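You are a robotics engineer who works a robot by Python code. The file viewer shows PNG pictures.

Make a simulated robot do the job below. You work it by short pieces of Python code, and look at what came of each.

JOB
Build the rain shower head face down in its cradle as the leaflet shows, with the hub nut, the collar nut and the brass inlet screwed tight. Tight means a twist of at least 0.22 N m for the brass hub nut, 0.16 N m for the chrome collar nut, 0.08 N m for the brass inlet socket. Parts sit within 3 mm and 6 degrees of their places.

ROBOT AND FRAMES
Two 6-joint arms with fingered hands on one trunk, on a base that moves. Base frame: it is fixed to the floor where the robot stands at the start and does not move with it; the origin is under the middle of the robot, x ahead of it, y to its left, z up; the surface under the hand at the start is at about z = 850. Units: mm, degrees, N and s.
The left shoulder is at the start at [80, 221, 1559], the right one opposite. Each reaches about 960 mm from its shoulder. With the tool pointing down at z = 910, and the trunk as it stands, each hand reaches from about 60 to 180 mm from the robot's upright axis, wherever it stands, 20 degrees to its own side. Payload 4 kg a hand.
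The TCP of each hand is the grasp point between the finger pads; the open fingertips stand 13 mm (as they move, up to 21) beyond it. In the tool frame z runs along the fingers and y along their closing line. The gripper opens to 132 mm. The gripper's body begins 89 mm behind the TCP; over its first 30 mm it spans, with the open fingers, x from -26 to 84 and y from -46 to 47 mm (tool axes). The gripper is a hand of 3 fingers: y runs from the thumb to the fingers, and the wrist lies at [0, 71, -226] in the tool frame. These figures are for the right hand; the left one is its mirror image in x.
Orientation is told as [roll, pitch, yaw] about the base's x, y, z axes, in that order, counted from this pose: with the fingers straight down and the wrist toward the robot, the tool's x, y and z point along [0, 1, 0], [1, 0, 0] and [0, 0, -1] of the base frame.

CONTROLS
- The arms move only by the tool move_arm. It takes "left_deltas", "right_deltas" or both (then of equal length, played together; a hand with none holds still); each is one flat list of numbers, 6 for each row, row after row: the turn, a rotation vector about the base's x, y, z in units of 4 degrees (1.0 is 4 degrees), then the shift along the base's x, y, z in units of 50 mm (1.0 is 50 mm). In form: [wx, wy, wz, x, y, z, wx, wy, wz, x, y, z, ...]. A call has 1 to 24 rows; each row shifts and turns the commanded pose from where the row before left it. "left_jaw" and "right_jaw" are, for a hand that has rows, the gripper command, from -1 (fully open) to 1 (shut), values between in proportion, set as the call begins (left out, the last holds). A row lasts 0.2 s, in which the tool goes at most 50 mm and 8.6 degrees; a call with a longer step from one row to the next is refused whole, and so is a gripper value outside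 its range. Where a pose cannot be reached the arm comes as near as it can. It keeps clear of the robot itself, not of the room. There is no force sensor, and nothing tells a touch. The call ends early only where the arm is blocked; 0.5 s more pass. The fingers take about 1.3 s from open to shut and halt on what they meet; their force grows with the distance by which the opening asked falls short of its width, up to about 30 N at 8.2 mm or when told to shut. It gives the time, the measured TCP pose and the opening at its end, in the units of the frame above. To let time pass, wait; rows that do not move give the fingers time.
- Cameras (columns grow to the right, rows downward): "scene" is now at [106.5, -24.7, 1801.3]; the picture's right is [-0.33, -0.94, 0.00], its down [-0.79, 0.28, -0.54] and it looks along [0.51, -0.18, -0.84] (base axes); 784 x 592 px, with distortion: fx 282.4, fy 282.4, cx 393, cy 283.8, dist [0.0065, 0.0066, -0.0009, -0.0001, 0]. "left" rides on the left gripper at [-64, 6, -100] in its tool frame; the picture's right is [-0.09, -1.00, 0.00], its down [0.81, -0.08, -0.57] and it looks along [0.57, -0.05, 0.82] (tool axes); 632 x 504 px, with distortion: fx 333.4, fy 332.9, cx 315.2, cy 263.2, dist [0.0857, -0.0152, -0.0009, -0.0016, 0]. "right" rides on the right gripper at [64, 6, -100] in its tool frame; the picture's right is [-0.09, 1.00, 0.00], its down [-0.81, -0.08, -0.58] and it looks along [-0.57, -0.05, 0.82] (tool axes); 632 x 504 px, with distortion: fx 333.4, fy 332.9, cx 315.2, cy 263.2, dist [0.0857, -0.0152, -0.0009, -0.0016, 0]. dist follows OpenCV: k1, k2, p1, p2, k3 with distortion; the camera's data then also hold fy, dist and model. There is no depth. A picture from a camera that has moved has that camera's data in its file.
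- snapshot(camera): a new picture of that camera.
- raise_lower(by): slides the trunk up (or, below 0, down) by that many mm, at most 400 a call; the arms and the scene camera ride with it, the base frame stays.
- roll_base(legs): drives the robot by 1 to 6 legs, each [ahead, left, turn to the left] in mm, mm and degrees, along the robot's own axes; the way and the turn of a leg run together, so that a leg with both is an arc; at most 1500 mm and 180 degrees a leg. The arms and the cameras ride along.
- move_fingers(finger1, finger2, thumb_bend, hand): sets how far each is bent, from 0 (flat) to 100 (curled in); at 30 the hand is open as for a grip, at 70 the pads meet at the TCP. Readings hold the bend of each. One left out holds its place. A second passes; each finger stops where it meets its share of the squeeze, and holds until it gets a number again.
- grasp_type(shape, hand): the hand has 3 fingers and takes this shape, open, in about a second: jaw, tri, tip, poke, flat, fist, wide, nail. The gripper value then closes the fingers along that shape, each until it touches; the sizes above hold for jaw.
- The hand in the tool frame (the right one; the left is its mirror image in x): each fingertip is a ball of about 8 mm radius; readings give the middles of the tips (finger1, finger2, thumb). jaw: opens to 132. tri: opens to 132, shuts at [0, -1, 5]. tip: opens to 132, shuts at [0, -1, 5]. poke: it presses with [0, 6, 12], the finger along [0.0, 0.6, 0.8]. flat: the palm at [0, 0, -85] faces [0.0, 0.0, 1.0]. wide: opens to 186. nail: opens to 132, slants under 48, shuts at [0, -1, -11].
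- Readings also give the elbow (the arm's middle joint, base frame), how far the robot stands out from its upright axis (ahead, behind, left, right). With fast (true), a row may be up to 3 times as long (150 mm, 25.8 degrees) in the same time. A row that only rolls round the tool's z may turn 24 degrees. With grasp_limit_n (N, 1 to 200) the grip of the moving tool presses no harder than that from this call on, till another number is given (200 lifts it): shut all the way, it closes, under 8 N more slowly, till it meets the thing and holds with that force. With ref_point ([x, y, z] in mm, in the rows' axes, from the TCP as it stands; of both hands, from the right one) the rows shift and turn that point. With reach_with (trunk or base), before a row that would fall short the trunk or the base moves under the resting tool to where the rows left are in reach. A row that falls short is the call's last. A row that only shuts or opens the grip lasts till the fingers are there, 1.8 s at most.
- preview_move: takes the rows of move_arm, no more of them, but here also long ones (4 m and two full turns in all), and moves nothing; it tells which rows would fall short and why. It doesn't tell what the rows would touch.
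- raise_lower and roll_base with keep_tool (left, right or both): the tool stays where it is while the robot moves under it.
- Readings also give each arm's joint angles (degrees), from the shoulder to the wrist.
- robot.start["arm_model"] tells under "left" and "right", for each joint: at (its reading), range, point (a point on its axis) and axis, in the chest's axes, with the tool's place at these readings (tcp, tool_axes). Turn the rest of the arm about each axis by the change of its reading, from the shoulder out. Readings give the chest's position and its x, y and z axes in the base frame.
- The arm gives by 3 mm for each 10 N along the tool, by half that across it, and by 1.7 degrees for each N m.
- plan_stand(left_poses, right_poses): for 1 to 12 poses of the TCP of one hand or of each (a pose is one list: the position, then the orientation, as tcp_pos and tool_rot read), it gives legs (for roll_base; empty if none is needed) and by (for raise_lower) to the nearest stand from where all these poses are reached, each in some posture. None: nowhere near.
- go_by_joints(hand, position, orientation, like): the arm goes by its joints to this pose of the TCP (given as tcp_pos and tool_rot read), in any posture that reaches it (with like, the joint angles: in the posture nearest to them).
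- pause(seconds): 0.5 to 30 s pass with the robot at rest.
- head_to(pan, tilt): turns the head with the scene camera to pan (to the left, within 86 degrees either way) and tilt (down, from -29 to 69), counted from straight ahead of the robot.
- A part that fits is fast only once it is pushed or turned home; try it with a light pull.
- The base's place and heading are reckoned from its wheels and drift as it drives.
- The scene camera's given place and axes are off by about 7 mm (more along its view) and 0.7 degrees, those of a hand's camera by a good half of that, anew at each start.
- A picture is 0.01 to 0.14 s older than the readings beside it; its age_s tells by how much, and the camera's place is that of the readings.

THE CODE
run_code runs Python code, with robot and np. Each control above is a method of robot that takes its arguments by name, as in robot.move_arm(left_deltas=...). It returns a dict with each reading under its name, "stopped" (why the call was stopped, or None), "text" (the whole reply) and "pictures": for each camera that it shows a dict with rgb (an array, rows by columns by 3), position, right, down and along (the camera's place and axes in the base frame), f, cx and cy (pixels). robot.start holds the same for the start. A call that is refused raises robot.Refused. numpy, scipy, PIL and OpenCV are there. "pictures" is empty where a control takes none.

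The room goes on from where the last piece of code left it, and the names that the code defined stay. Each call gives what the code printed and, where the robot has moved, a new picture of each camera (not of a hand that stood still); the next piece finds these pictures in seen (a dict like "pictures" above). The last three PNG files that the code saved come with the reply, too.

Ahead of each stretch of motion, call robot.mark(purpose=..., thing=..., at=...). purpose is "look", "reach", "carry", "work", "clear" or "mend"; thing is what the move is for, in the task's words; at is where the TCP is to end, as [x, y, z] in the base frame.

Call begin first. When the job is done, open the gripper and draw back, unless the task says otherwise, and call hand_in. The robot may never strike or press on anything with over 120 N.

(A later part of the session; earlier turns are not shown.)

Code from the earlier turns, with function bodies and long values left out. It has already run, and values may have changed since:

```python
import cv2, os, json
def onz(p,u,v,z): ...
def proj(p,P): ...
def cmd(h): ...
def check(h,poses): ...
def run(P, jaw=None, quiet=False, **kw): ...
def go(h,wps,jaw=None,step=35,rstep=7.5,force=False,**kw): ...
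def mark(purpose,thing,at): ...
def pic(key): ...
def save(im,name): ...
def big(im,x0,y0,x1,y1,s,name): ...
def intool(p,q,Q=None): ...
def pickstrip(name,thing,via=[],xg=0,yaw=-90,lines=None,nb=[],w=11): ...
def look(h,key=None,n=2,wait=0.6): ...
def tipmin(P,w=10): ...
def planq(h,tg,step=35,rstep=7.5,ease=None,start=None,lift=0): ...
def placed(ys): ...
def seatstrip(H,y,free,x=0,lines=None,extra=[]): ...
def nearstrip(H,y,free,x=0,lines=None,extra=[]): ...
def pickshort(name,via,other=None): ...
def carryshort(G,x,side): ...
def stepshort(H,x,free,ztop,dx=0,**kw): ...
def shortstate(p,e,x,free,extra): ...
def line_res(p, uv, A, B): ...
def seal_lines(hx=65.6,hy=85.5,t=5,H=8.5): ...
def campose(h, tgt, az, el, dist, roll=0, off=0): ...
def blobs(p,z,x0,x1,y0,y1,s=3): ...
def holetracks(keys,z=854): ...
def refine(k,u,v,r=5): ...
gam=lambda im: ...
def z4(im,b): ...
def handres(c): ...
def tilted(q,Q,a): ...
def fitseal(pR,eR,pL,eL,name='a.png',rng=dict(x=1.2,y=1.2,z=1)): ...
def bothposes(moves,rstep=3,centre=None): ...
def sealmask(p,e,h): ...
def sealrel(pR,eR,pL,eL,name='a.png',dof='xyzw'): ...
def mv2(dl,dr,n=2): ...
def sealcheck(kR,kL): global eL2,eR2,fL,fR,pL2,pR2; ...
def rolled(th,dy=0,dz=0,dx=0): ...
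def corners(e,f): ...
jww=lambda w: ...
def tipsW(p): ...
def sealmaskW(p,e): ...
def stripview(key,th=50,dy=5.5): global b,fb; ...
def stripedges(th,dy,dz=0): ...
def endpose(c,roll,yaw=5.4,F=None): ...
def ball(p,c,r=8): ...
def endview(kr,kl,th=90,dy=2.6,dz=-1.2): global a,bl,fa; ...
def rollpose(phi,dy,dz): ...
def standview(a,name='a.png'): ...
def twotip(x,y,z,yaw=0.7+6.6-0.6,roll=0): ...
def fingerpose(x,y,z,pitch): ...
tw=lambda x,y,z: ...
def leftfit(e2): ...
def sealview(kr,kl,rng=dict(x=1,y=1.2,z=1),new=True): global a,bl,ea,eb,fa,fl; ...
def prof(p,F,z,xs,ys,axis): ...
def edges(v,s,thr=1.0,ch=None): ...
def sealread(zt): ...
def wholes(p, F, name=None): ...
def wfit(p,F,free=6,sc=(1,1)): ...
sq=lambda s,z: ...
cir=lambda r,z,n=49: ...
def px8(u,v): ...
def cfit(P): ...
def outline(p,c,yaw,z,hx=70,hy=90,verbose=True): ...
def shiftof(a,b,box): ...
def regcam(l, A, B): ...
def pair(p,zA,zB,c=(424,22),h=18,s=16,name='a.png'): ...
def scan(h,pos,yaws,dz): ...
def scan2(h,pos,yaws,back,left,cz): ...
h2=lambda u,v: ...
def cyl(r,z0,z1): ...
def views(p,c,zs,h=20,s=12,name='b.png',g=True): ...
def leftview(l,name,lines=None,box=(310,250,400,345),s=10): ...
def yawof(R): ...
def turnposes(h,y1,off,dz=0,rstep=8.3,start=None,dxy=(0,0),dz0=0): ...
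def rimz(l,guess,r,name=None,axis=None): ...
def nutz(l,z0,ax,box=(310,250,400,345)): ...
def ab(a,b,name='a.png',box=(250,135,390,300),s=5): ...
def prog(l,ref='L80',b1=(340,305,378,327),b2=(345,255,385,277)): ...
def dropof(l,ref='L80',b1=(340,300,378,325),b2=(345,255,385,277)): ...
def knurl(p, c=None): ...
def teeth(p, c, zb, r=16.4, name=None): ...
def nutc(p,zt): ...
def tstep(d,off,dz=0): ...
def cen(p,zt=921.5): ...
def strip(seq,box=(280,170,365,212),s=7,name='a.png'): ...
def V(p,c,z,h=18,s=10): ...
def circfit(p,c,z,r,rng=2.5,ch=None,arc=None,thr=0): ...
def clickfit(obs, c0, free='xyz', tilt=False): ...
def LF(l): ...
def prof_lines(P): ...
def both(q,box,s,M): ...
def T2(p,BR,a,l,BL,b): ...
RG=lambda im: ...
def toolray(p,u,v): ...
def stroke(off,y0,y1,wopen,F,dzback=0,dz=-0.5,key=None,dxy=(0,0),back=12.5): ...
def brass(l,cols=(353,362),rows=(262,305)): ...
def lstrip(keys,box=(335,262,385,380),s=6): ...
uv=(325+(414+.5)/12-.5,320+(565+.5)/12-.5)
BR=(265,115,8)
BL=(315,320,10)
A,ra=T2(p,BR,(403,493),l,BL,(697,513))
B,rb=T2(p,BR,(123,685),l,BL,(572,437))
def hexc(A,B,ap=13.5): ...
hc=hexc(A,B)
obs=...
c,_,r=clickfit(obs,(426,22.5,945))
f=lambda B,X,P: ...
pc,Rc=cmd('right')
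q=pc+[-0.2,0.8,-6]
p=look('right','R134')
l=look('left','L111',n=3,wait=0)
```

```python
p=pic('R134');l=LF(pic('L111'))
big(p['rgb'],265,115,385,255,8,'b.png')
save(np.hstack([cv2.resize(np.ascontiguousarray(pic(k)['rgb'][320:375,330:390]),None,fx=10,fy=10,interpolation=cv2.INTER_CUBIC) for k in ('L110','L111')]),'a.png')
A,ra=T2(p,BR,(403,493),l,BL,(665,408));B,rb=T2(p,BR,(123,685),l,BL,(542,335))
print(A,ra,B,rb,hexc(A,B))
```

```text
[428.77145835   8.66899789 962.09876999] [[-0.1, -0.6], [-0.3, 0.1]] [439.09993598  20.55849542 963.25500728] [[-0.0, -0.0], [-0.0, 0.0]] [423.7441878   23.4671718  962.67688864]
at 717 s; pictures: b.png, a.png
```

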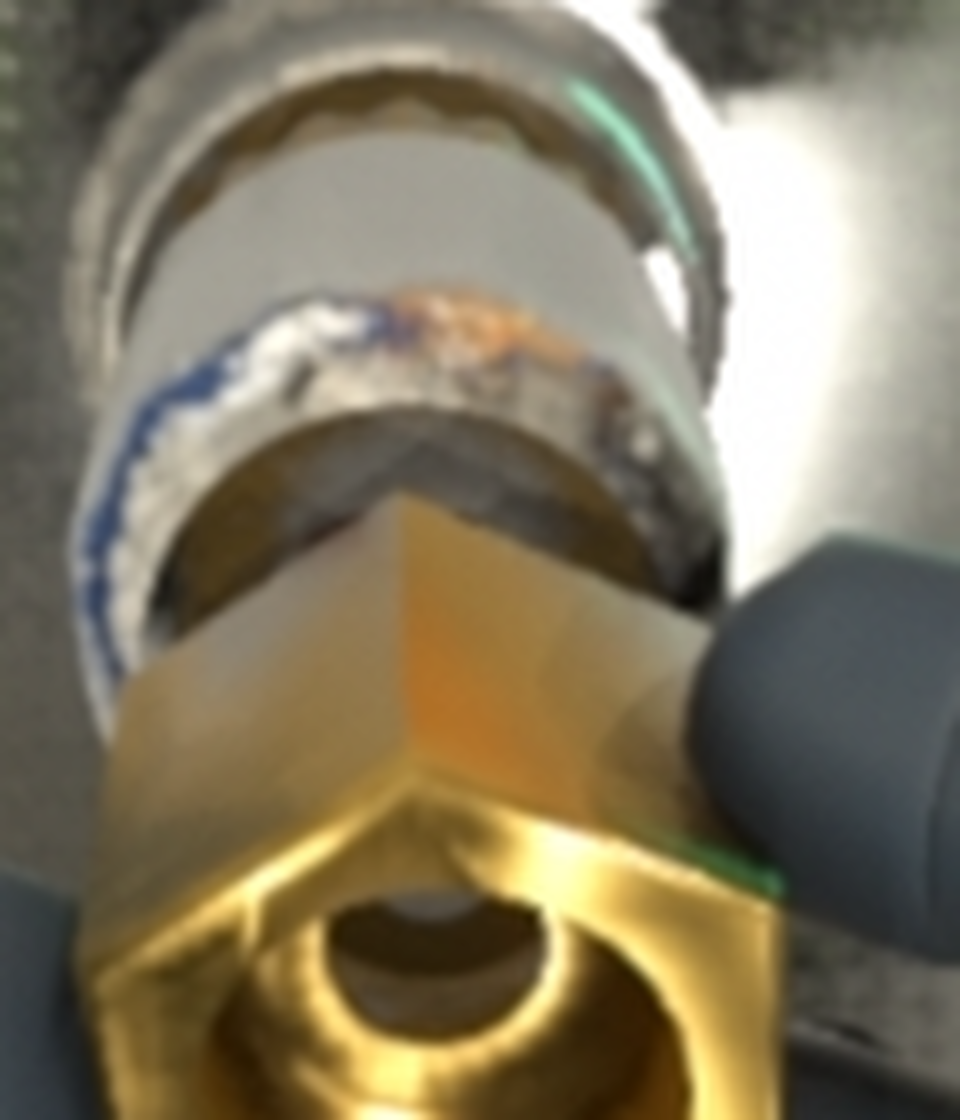

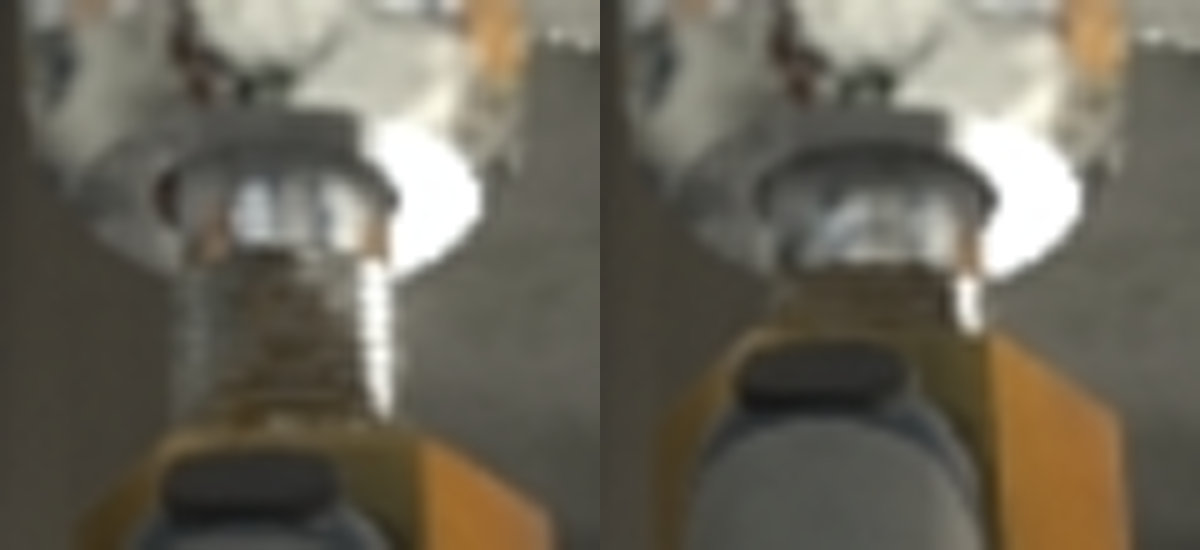

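```python
pc,Rc=cmd('right')
q=pc+[1.3,0,-2]
mark('carry','brass inlet socket',q.round().tolist())
go('right',[(q,Rc,1.3,7.5)])
p=look('right','R135');l=look('left','L112',n=3,wait=0)
big(l['rgb'],315,320,405,430,10,'a.png')
ab(pic('R134'),p,'b.png',(255,130,385,310),5)
```

```text
right t 718.2 tcp [426.1  25.8 982.7] rpy [ 1.000e-01 -3.000e-01 -1.599e+02] err [2.4 0.5 3.7] [-0.2  0.2  0.1] w 23.6 bend [63.0, 65.0, 63.0] stop None
right cam-tcp [427.   25.3 982.9] [ 1.000e-01 -3.000e-01 -1.598e+02] err [3.3 0.1 3.9] [-0.2  0.2  0.2] tips [[12.1, 20.3, 5.2], [-12.2, 15.7, 5.0], [0.0, -20.2, 3.9]]
left cam-tcp [544.9  75.6 977.9] [14.8 -1.8 96.7] err [-3.1 -2.4  5.9] [-0.  -0.1 -0.1] tips [[-12.5, 78.0, 2.9], [12.0, 78.1, 3.4], [-0.4, -78.2, 2.1]]
at 719 s; pictures: scene, a.png, b.png
```

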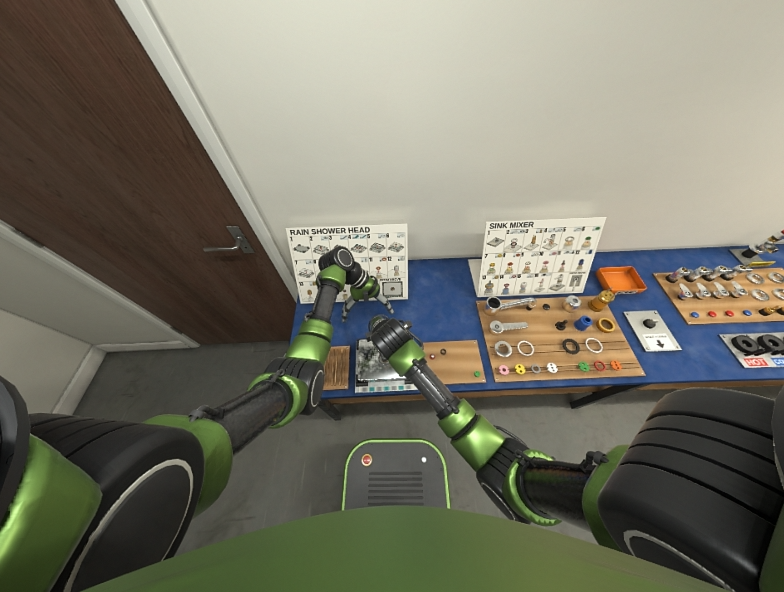

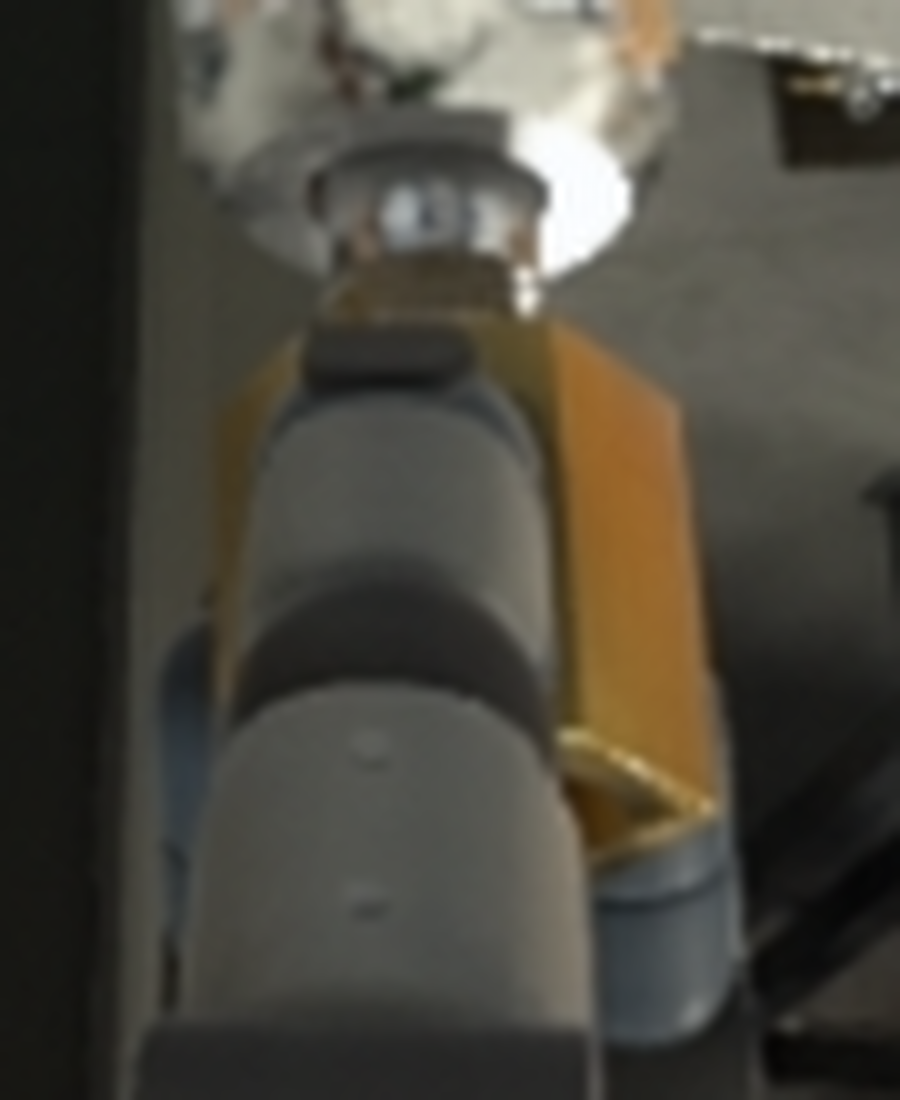

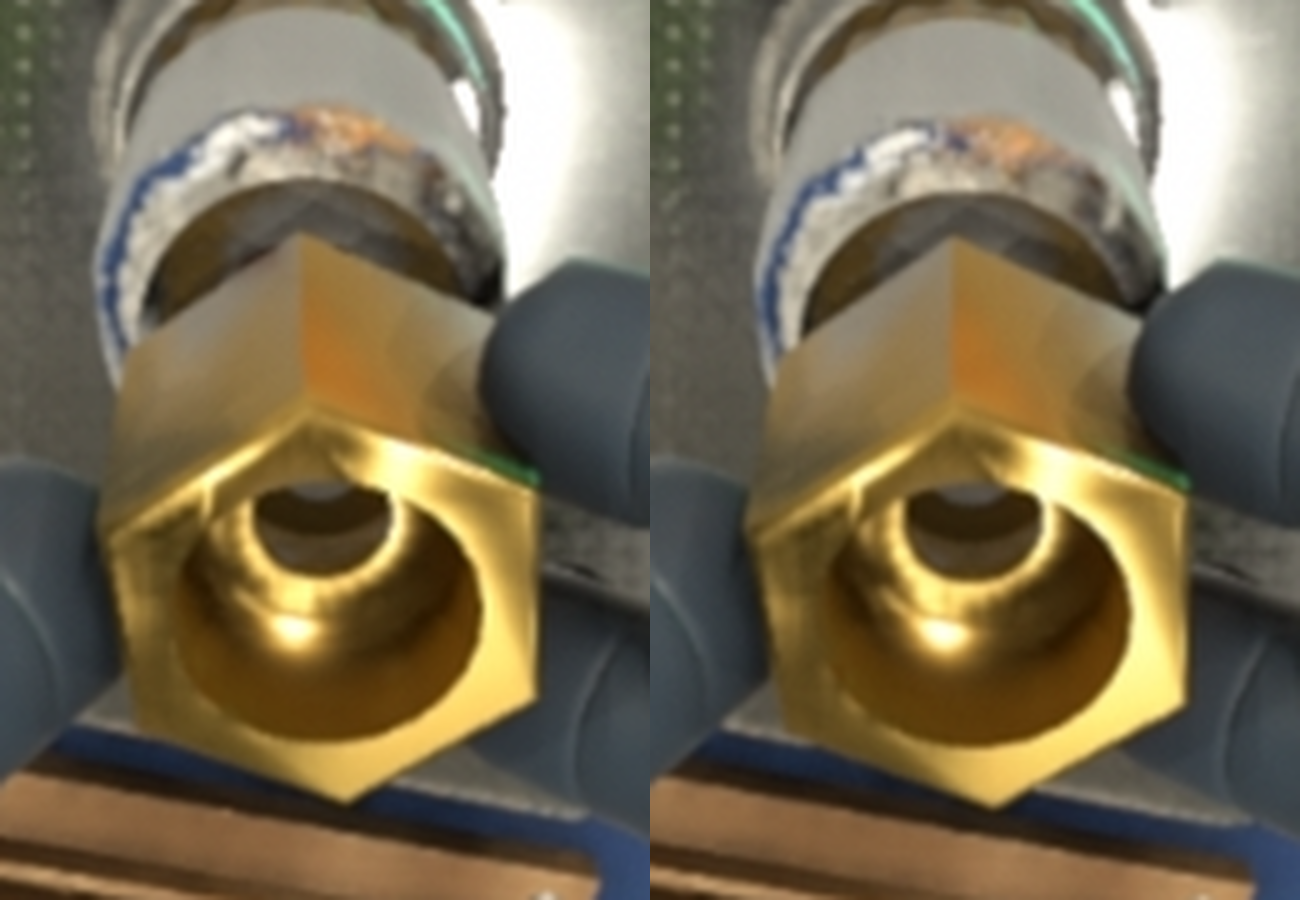

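```python
offi=np.array([0.5,1.9,0])
mark('work','brass inlet socket',[426,22,982])
P=turnposes('right',105,offi,dz=-0.2);check('right',P);run({'right':P})
p=look('right','R136');l=look('left','L113',n=3,wait=0)
big(l['rgb'],315,320,405,430,10,'a.png')
ab(pic('R135'),p,'b.png',(255,130,385,310),5)
```

```text
right rows 12 min margin 4 max joint step 9 end q [-45, 11, 83, -37, -111, -70] 
right t 721.8 tcp [426.7  22.2 982.4] rpy [-1.000e-01  0.000e+00  1.051e+02] err [ 3.6 -0.3  3.6] [ 0.  -0.1  0.1] w 23.1 bend [63.0, 65.0, 63.0] stop None
right cam-tcp [427.5  23.3 982.2] [ 1.000e-01 -2.000e-01  1.052e+02] err [4.4 0.9 3.4] [0.1 0.2 0.2] tips [[12.1, 20.3, 5.2], [-12.0, 16.7, 4.6], [0.3, -20.3, 3.5]]
left cam-tcp [544.2  76.8 977.9] [14.8 -1.8 96.8] err [-3.8 -1.2  5.9] [ 0.  -0.1  0.1] tips [[-12.5, 78.0, 2.9], [12.0, 78.1, 3.4], [-0.4, -78.2, 2.1]]
at 722 s; pictures: scene, right, a.png, b.png
```

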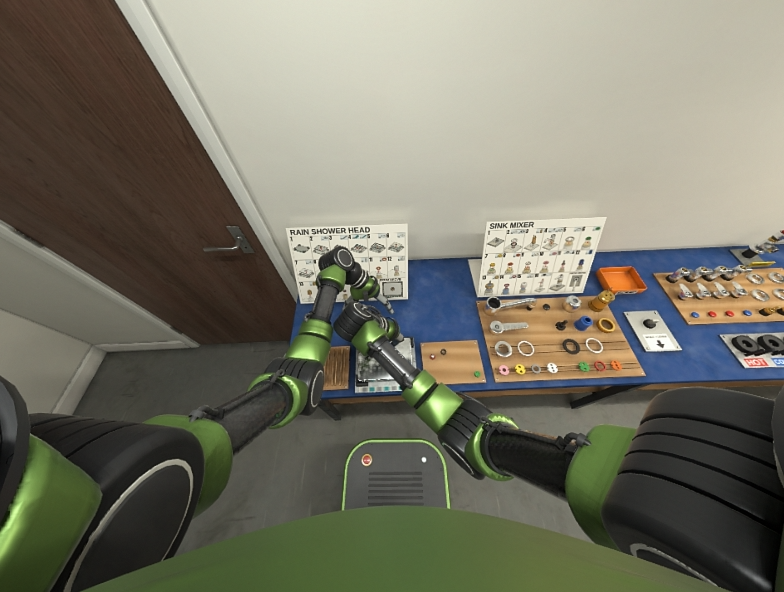

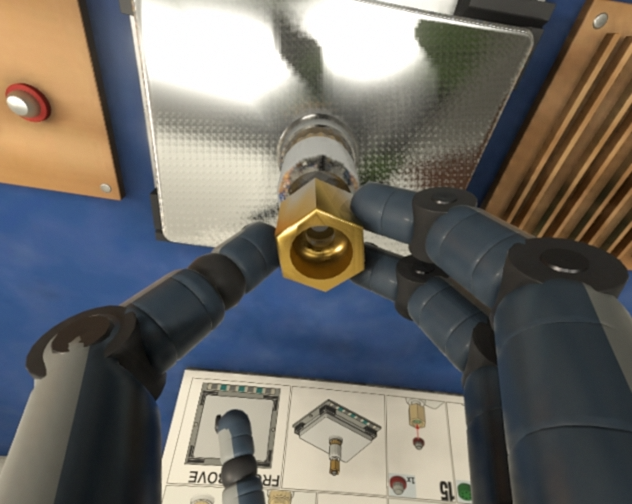

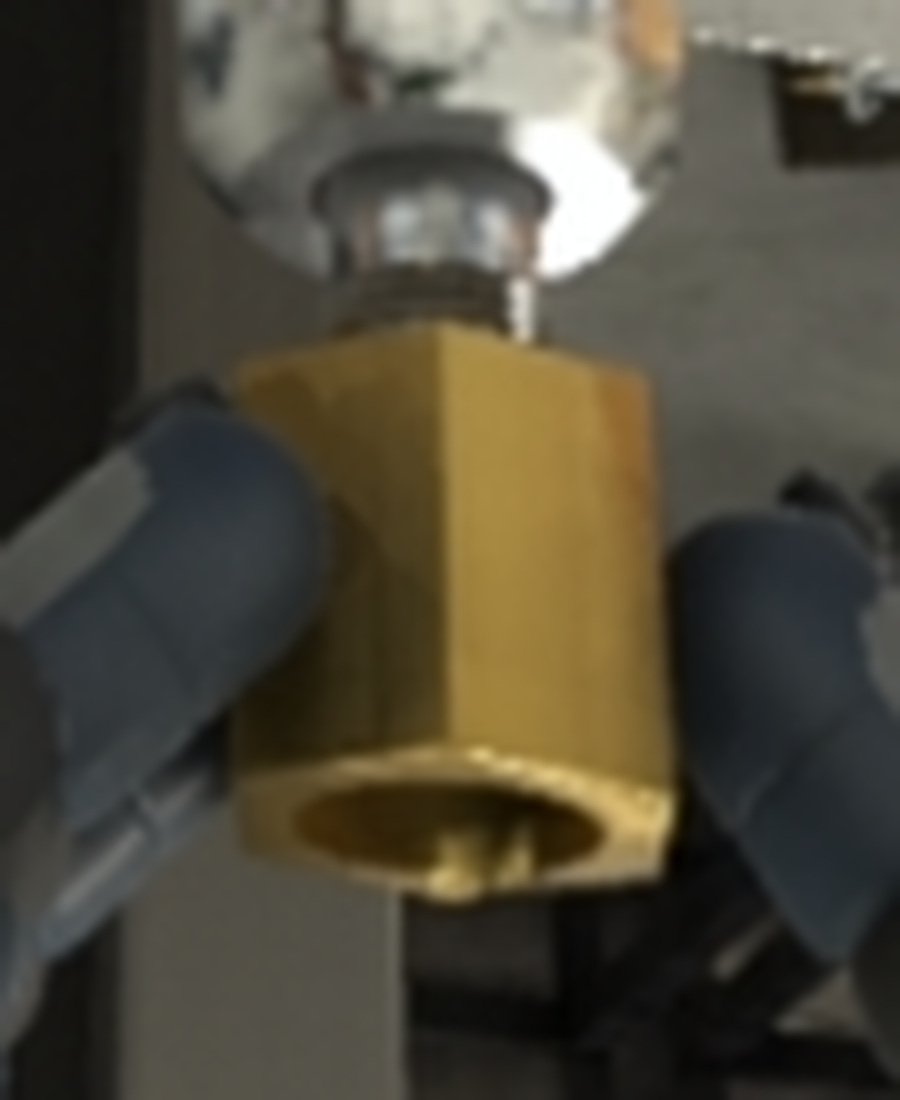

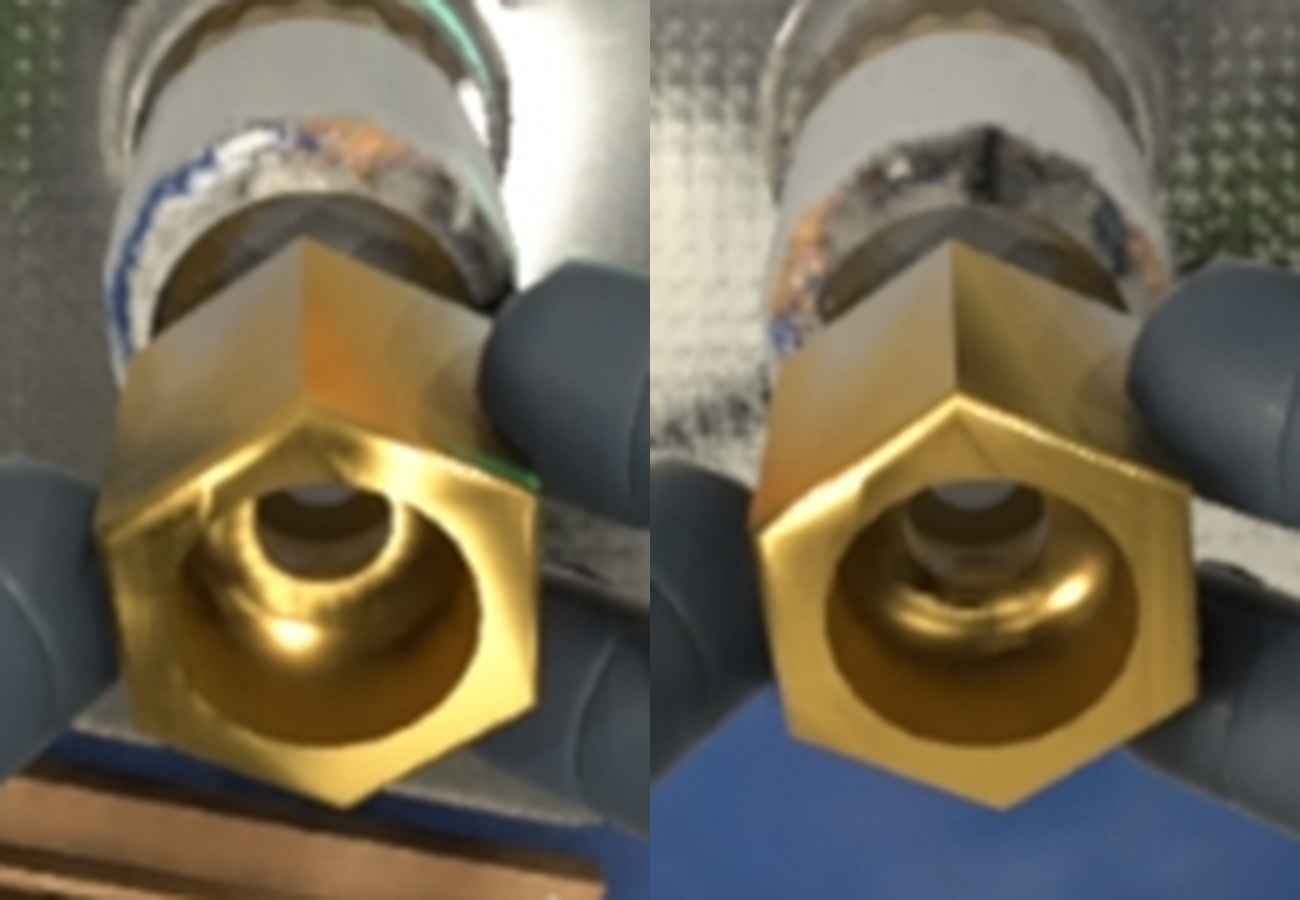

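```python
mark('work','brass inlet socket',[426,22,981])
a,b,l=stroke(offi,204,102,42,10,dzback=-0.6,dz=-0.4,key='I2',dxy=(0.3,0))
def ls(keys,box=(330,320,390,420),s=5): return lstrip(keys,box,s)
save(ls(['L113','I2l'],s=10),'a.png')
ab(a,b,'b.png',(255,130,385,310),5)
```

```text
right cam-tcp [425.1  23.3 981. ] [-1.000e-01  0.000e+00 -1.558e+02] err [ 1.2 -2.   2.8] [0.1 0.  0.2] tips [[11.1, 19.1, 5.0], [-11.7, 18.1, 5.6], [0.7, -20.0, 2.5]]
right cam-tcp [424.6  22.9 981.5] [ -0.3  -0.2 101.9] err [1.3 0.5 3.7] [ 0.3 -0.2 -0.1] tips [[11.1, 19.1, 5.0], [-12.1, 16.9, 5.2], [0.1, -20.3, 3.7]]
left cam-tcp [544.3  76.6 978. ] [14.8 -1.8 96.8] err [-3.7 -1.4  6. ] [ 0.1 -0.1  0.1] tips [[-12.5, 78.0, 2.9], [12.0, 78.1, 3.4], [-0.4, -78.2, 2.1]]
at 731 s; pictures: scene, right, a.png, b.png
```

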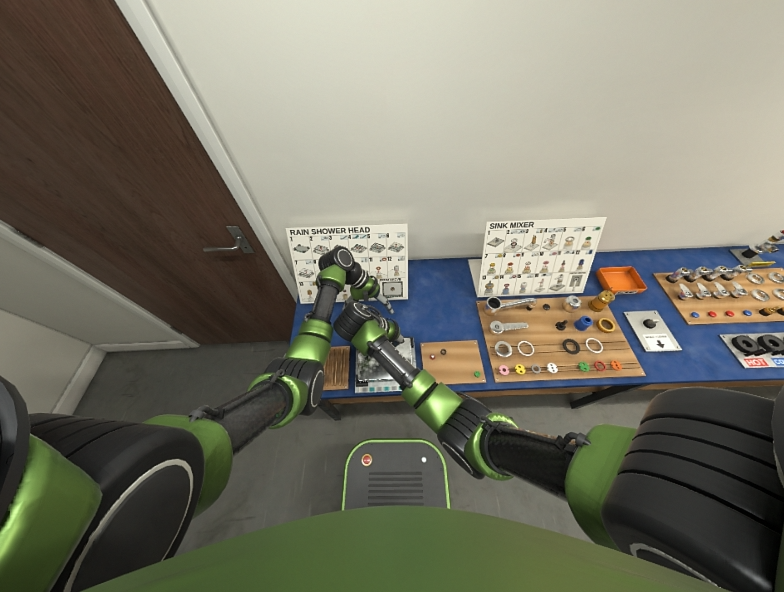

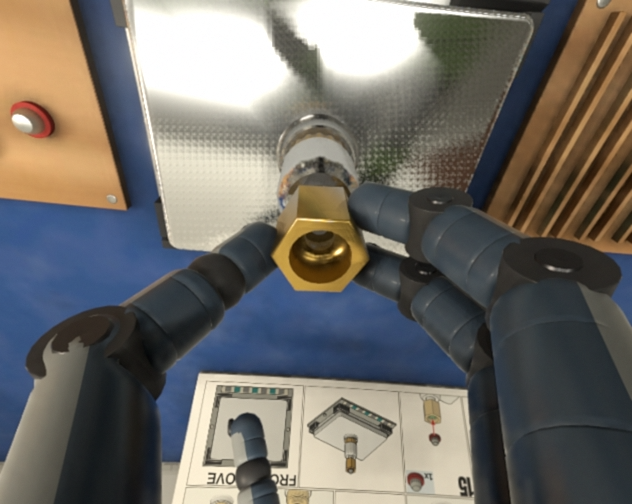

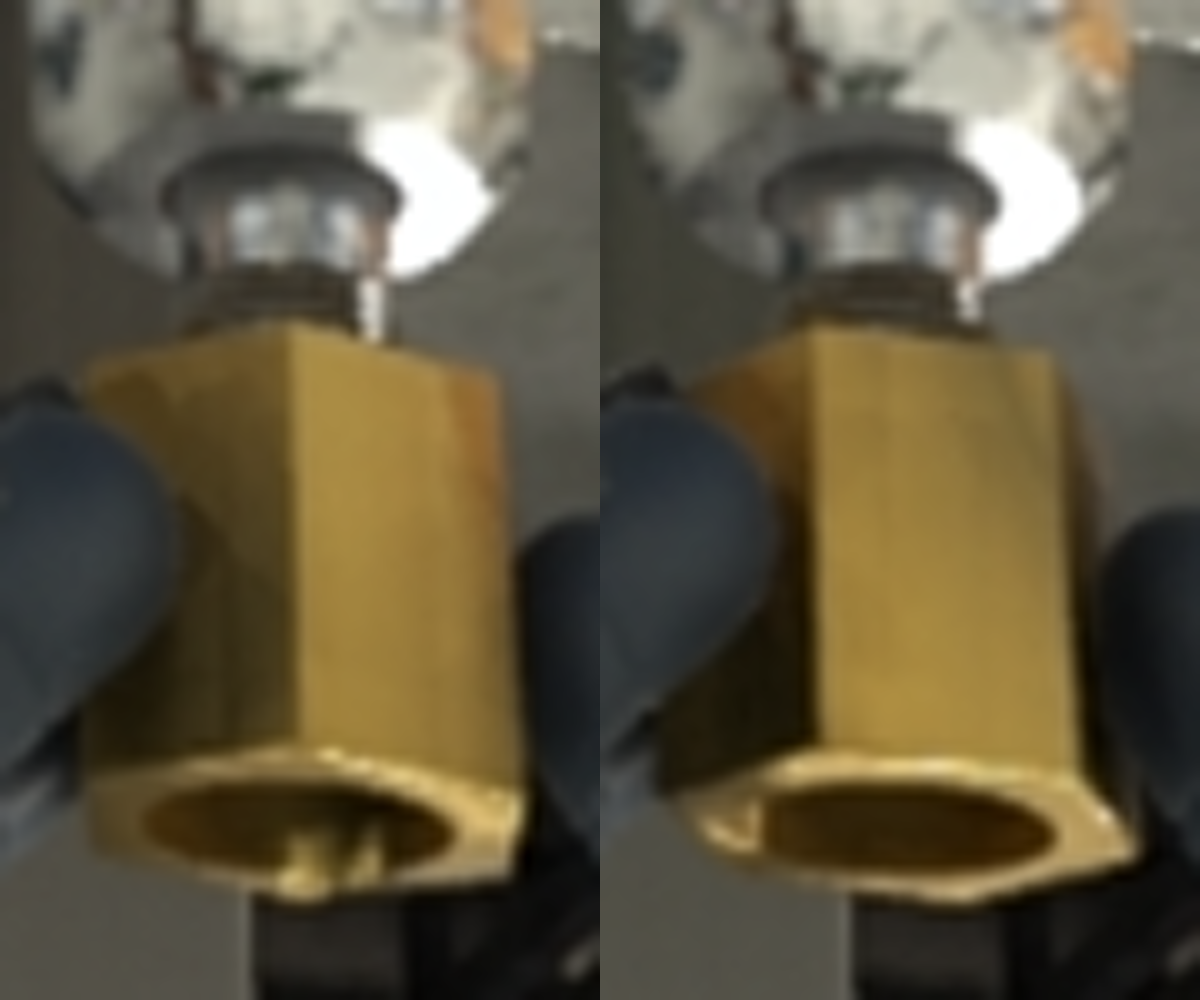

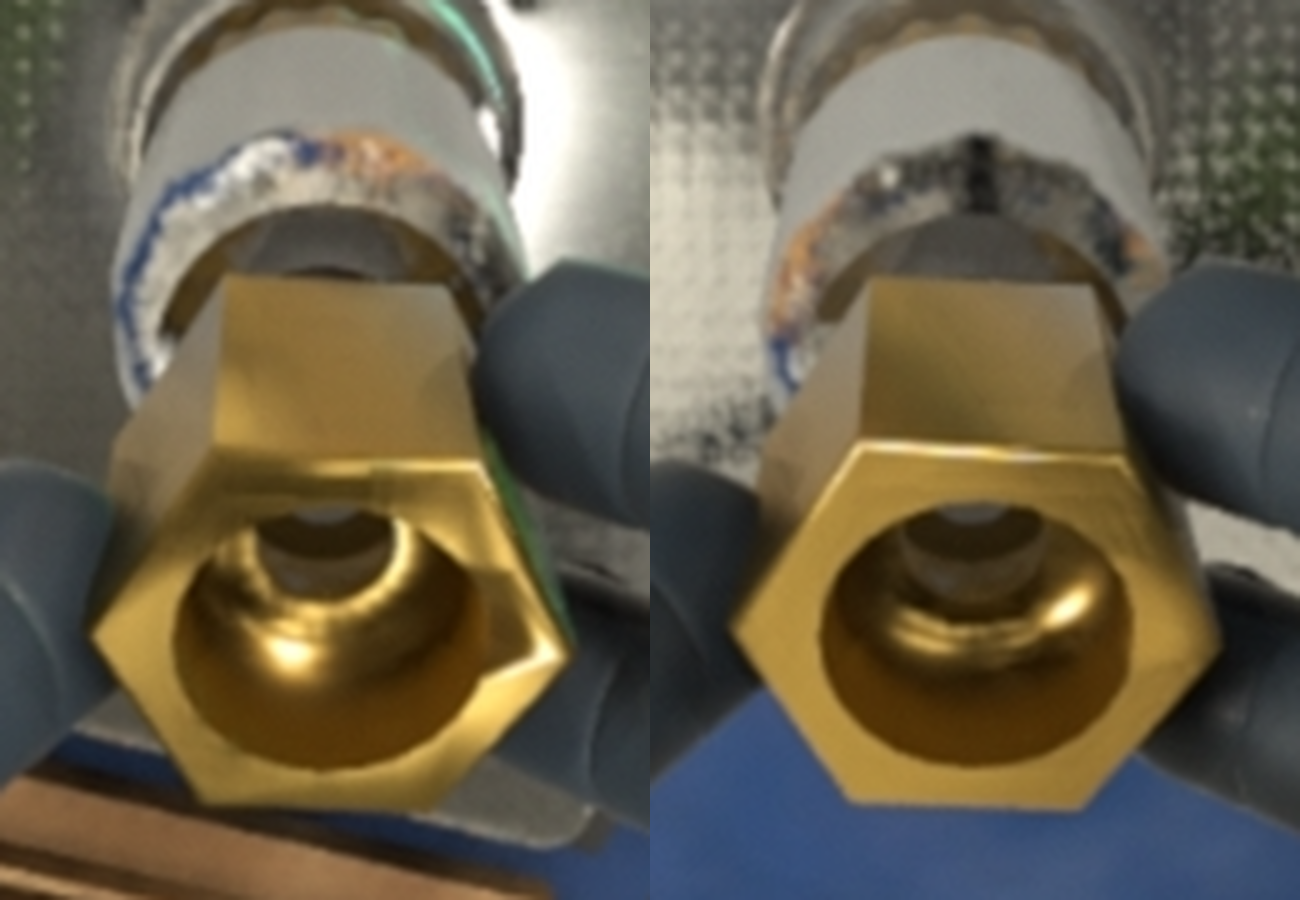

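```python
BRi=(255,130,5);BLi=(330,320,10)
for rk,lk,ur,ul in (('R136','L113',(333.5,611.5),(300,828)),('I2b','I2l',(326.5,633.5),(305,828))):
    X,r=T2(pic(rk),BRi,ur,LF(pic(lk)),BLi,ul);print(rk,X.round(2),r,intool(pic(rk),X).round(2))
print(shiftof(pic('L113'),pic('I2l'),(340,318,380,342)),shiftof(pic('L113'),pic('I2l'),(235,135,300,170)))
save(lstrip(['L110','L112','L113','I2l'],(338,328,380,362),8),'a.png')
save(np.hstack([cv2.resize(gam(np.ascontiguousarray(pic(k)['rgb'][218:256,300:340])),None,fx=10,fy=10,interpolation=cv2.INTER_CUBIC) for k in ('R135','R136','I2a','I2b')]),'b.png')
```

```text
R136 [424.68  24.36 989.63] [[-2.3, 0.3], [-1.2, -0.1]] [ 2.48  1.8  -7.37]
I2b [423.52  23.7  989.02] [[-2.8, 0.5], [-1.4, -0.2]] [ 0.88  1.05 -7.52]
(array([-0.22,  0.14], dtype=float32), 0.98) (array([-0.26,  0.23], dtype=float32), 0.979)
at 731 s; pictures: a.png, b.png
```

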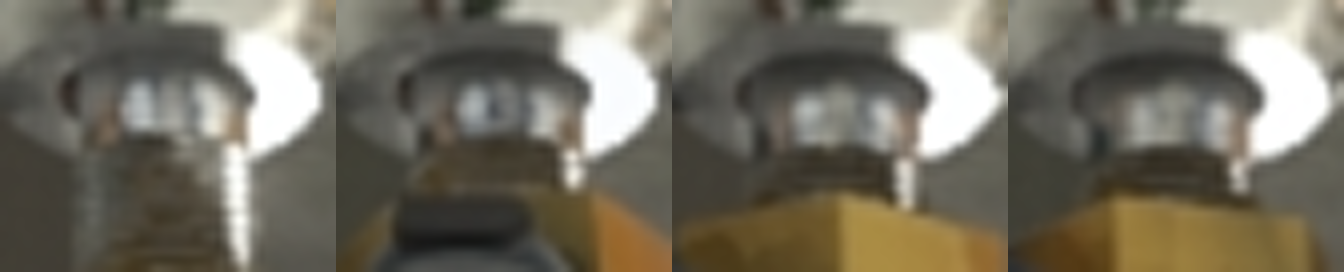

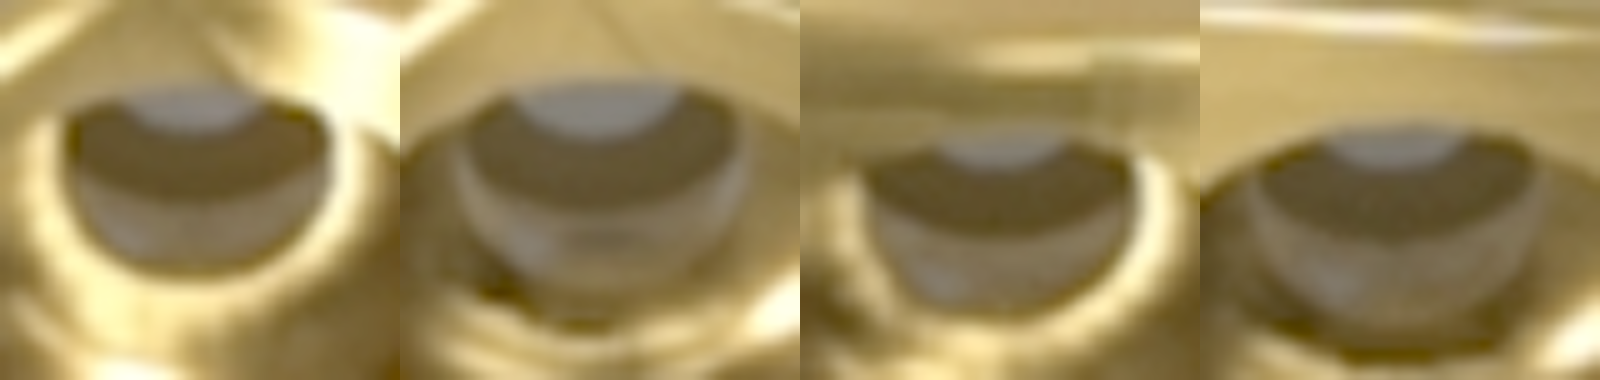

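```python
mark('work','brass inlet socket',[426,22,980])
for k in (3,4):
    a,b,l=stroke(offi,204,102,42,10,dzback=0.3,dz=-1.0,key='I%d'%k,dxy=(0.4 if k==3 else 0,0))
save(ls(['I2l','I3l','I4l'],s=7),'a.png')
save(np.hstack([cv2.resize(gam(np.ascontiguousarray(pic(k)['rgb'][218:256,300:340])),None,fx=8,fy=8,interpolation=cv2.INTER_CUBIC) for k in ('I2b','I3a','I3b','I4a','I4b')]),'c.png')
ab(a,b,'b.png',(255,130,385,310),5)
```

```text
right cam-tcp [428.1  24.2 981. ] [-2.00e-01 -1.00e-01 -1.56e+02] err [ 3.8 -1.2  2.9] [ 0.1  0.1 -0. ] tips [[11.6, 17.4, 4.8], [-12.0, 18.4, 5.2], [0.1, -20.0, 3.1]]
right cam-tcp [425.6  21.8 980.5] [-1.000e-01 -1.000e-01  1.019e+02] err [ 1.9 -0.6  3.4] [ 0.1 -0.1 -0.1] tips [[11.6, 17.4, 4.8], [-12.9, 16.9, 5.1], [0.1, -20.0, 3.1]]
left cam-tcp [544.2  76.7 978. ] [14.8 -1.8 96.8] err [-3.8 -1.3  6. ] [ 0.  -0.1  0.1] tips [[-12.5, 78.0, 2.9], [12.0, 78.1, 3.4], [-0.4, -78.2, 2.1]]
right cam-tcp [426.5  23.9 978.9] [   0.     0.2 -155.9] err [ 2.1 -1.5  1.5] [ 0.1 -0.1  0.1] tips [[11.3, 19.9, 4.0], [-12.5, 18.8, 5.8], [-0.4, -18.8, 3.2]]
right cam-tcp [426.6  21.9 977.9] [-1.000e-01 -1.000e-01  1.019e+02] err [ 2.9 -0.5  1.5] [ 0.1 -0.1 -0.1] tips [[11.3, 19.9, 4.0], [-12.6, 17.3, 5.1], [-0.4, -18.8, 3.2]]
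left cam-tcp [544.4  76.7 977.8] [14.8 -1.8 96.8] err [-3.6 -1.3  5.8] [ 0.  -0.1  0.1] tips [[-12.5, 78.0, 2.9], [12.0, 78.1, 3.4], [-0.4, -78.2, 2.1]]
at 747 s; pictures: scene, a.png, c.png, b.png
```

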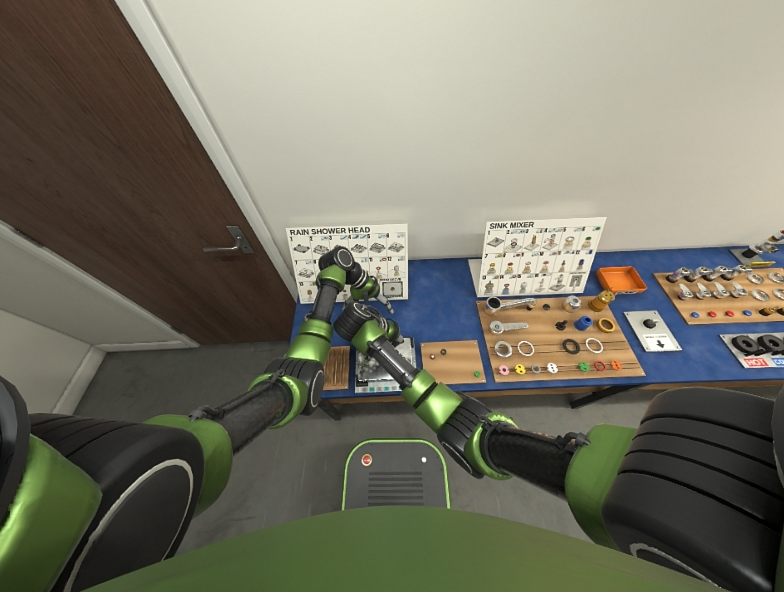

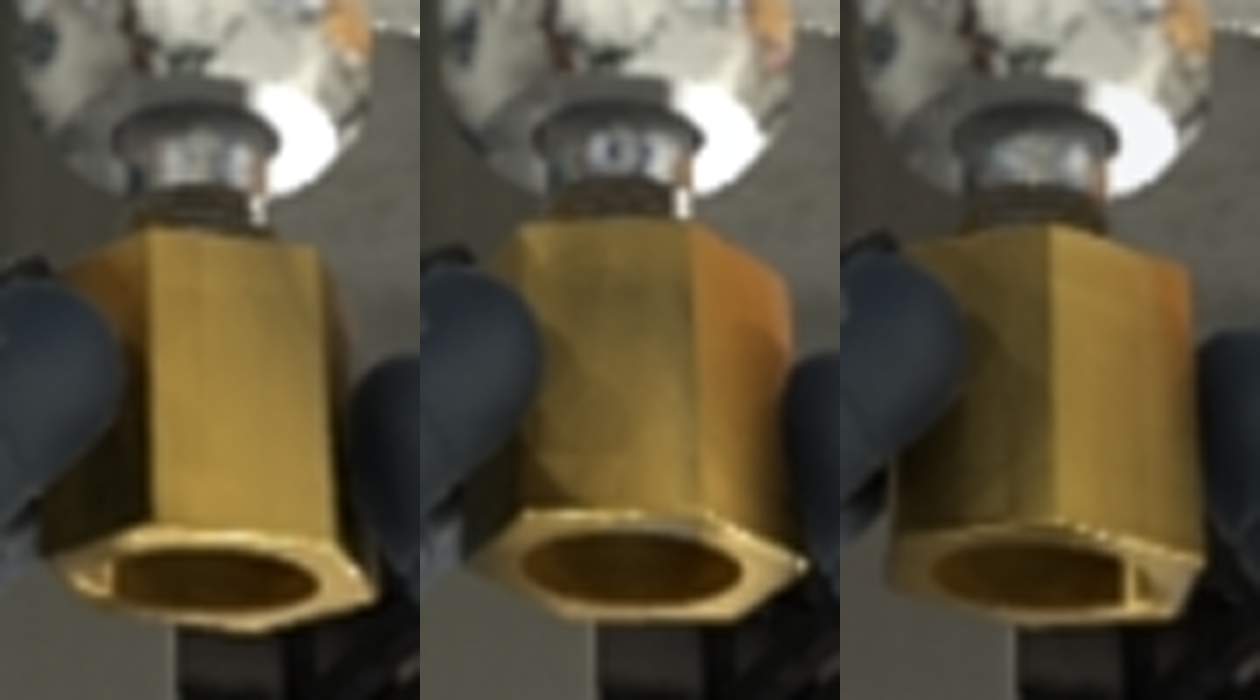

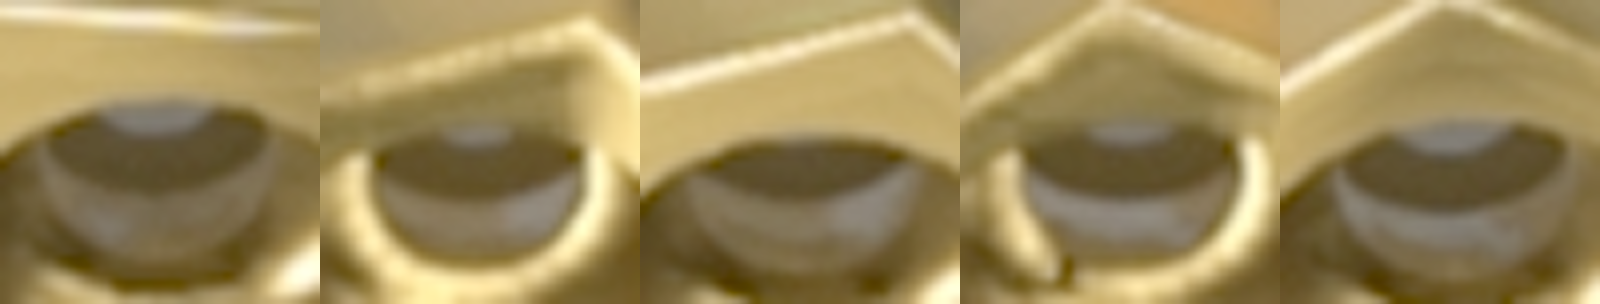

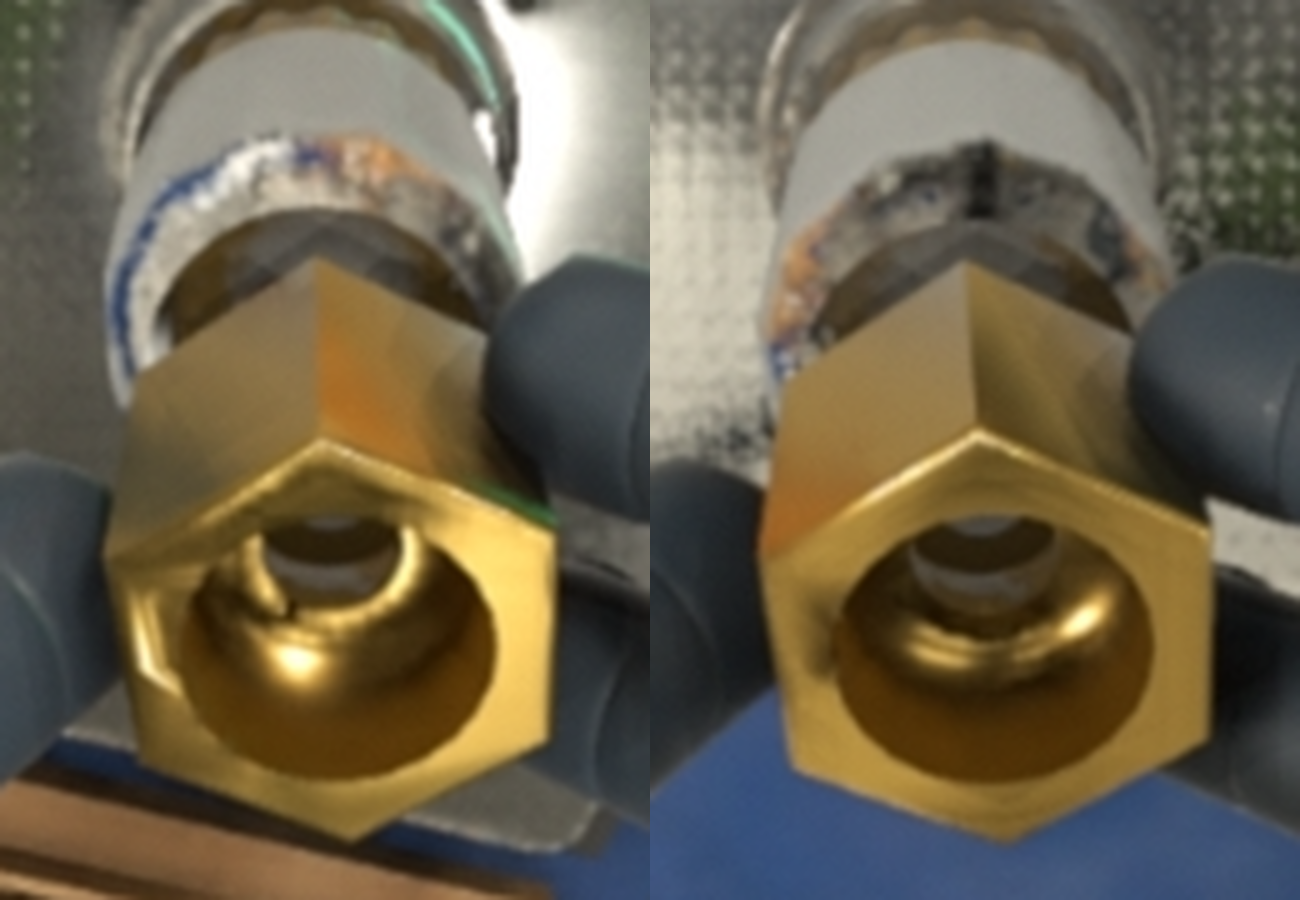

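```python
pc,Rc=cmd('right')
mark('work','brass inlet socket',(pc+[0,0,3.5]).round().tolist())
go('right',[(pc+[0,0,3.5],Rc,1.8,7.5)])
p=look('right','R137');l=look('left','L114',n=3,wait=0)
save(lstrip(['I4l','L114'],(325,255,395,420),6),'a.png')
save(np.hstack([cv2.resize(gam(np.ascontiguousarray(pic(k)['rgb'][218:256,300:340])),None,fx=10,fy=10,interpolation=cv2.INTER_CUBIC) for k in ('I4b','R137')]),'c.png')
ab(pic('I4b'),p,'b.png',(255,130,385,310),5)
```

```text
right t 748.1 tcp [426.8  22.3 980.1] rpy [ 1.00e-01 -2.00e-01  1.02e+02] err [ 3.1 -0.1  0.2] [0.2 0.1 0. ] w 21.8 bend [63.0, 65.0, 63.0] stop None
right cam-tcp [427.1  21.8 980. ] [-0.000e+00 -1.000e-01  1.019e+02] err [ 3.4 -0.5  0.1] [ 0.1  0.  -0.1] tips [[11.3, 19.9, 4.0], [-12.6, 17.3, 5.1], [-0.4, -18.8, 3.2]]
left cam-tcp [544.4  76.6 977.9] [14.8 -1.8 96.8] err [-3.6 -1.4  5.9] [ 0.1 -0.1  0.1] tips [[-12.5, 78.0, 2.9], [12.0, 78.1, 3.4], [-0.4, -78.2, 2.1]]
at 749 s; pictures: scene, a.png, c.png, b.png
```

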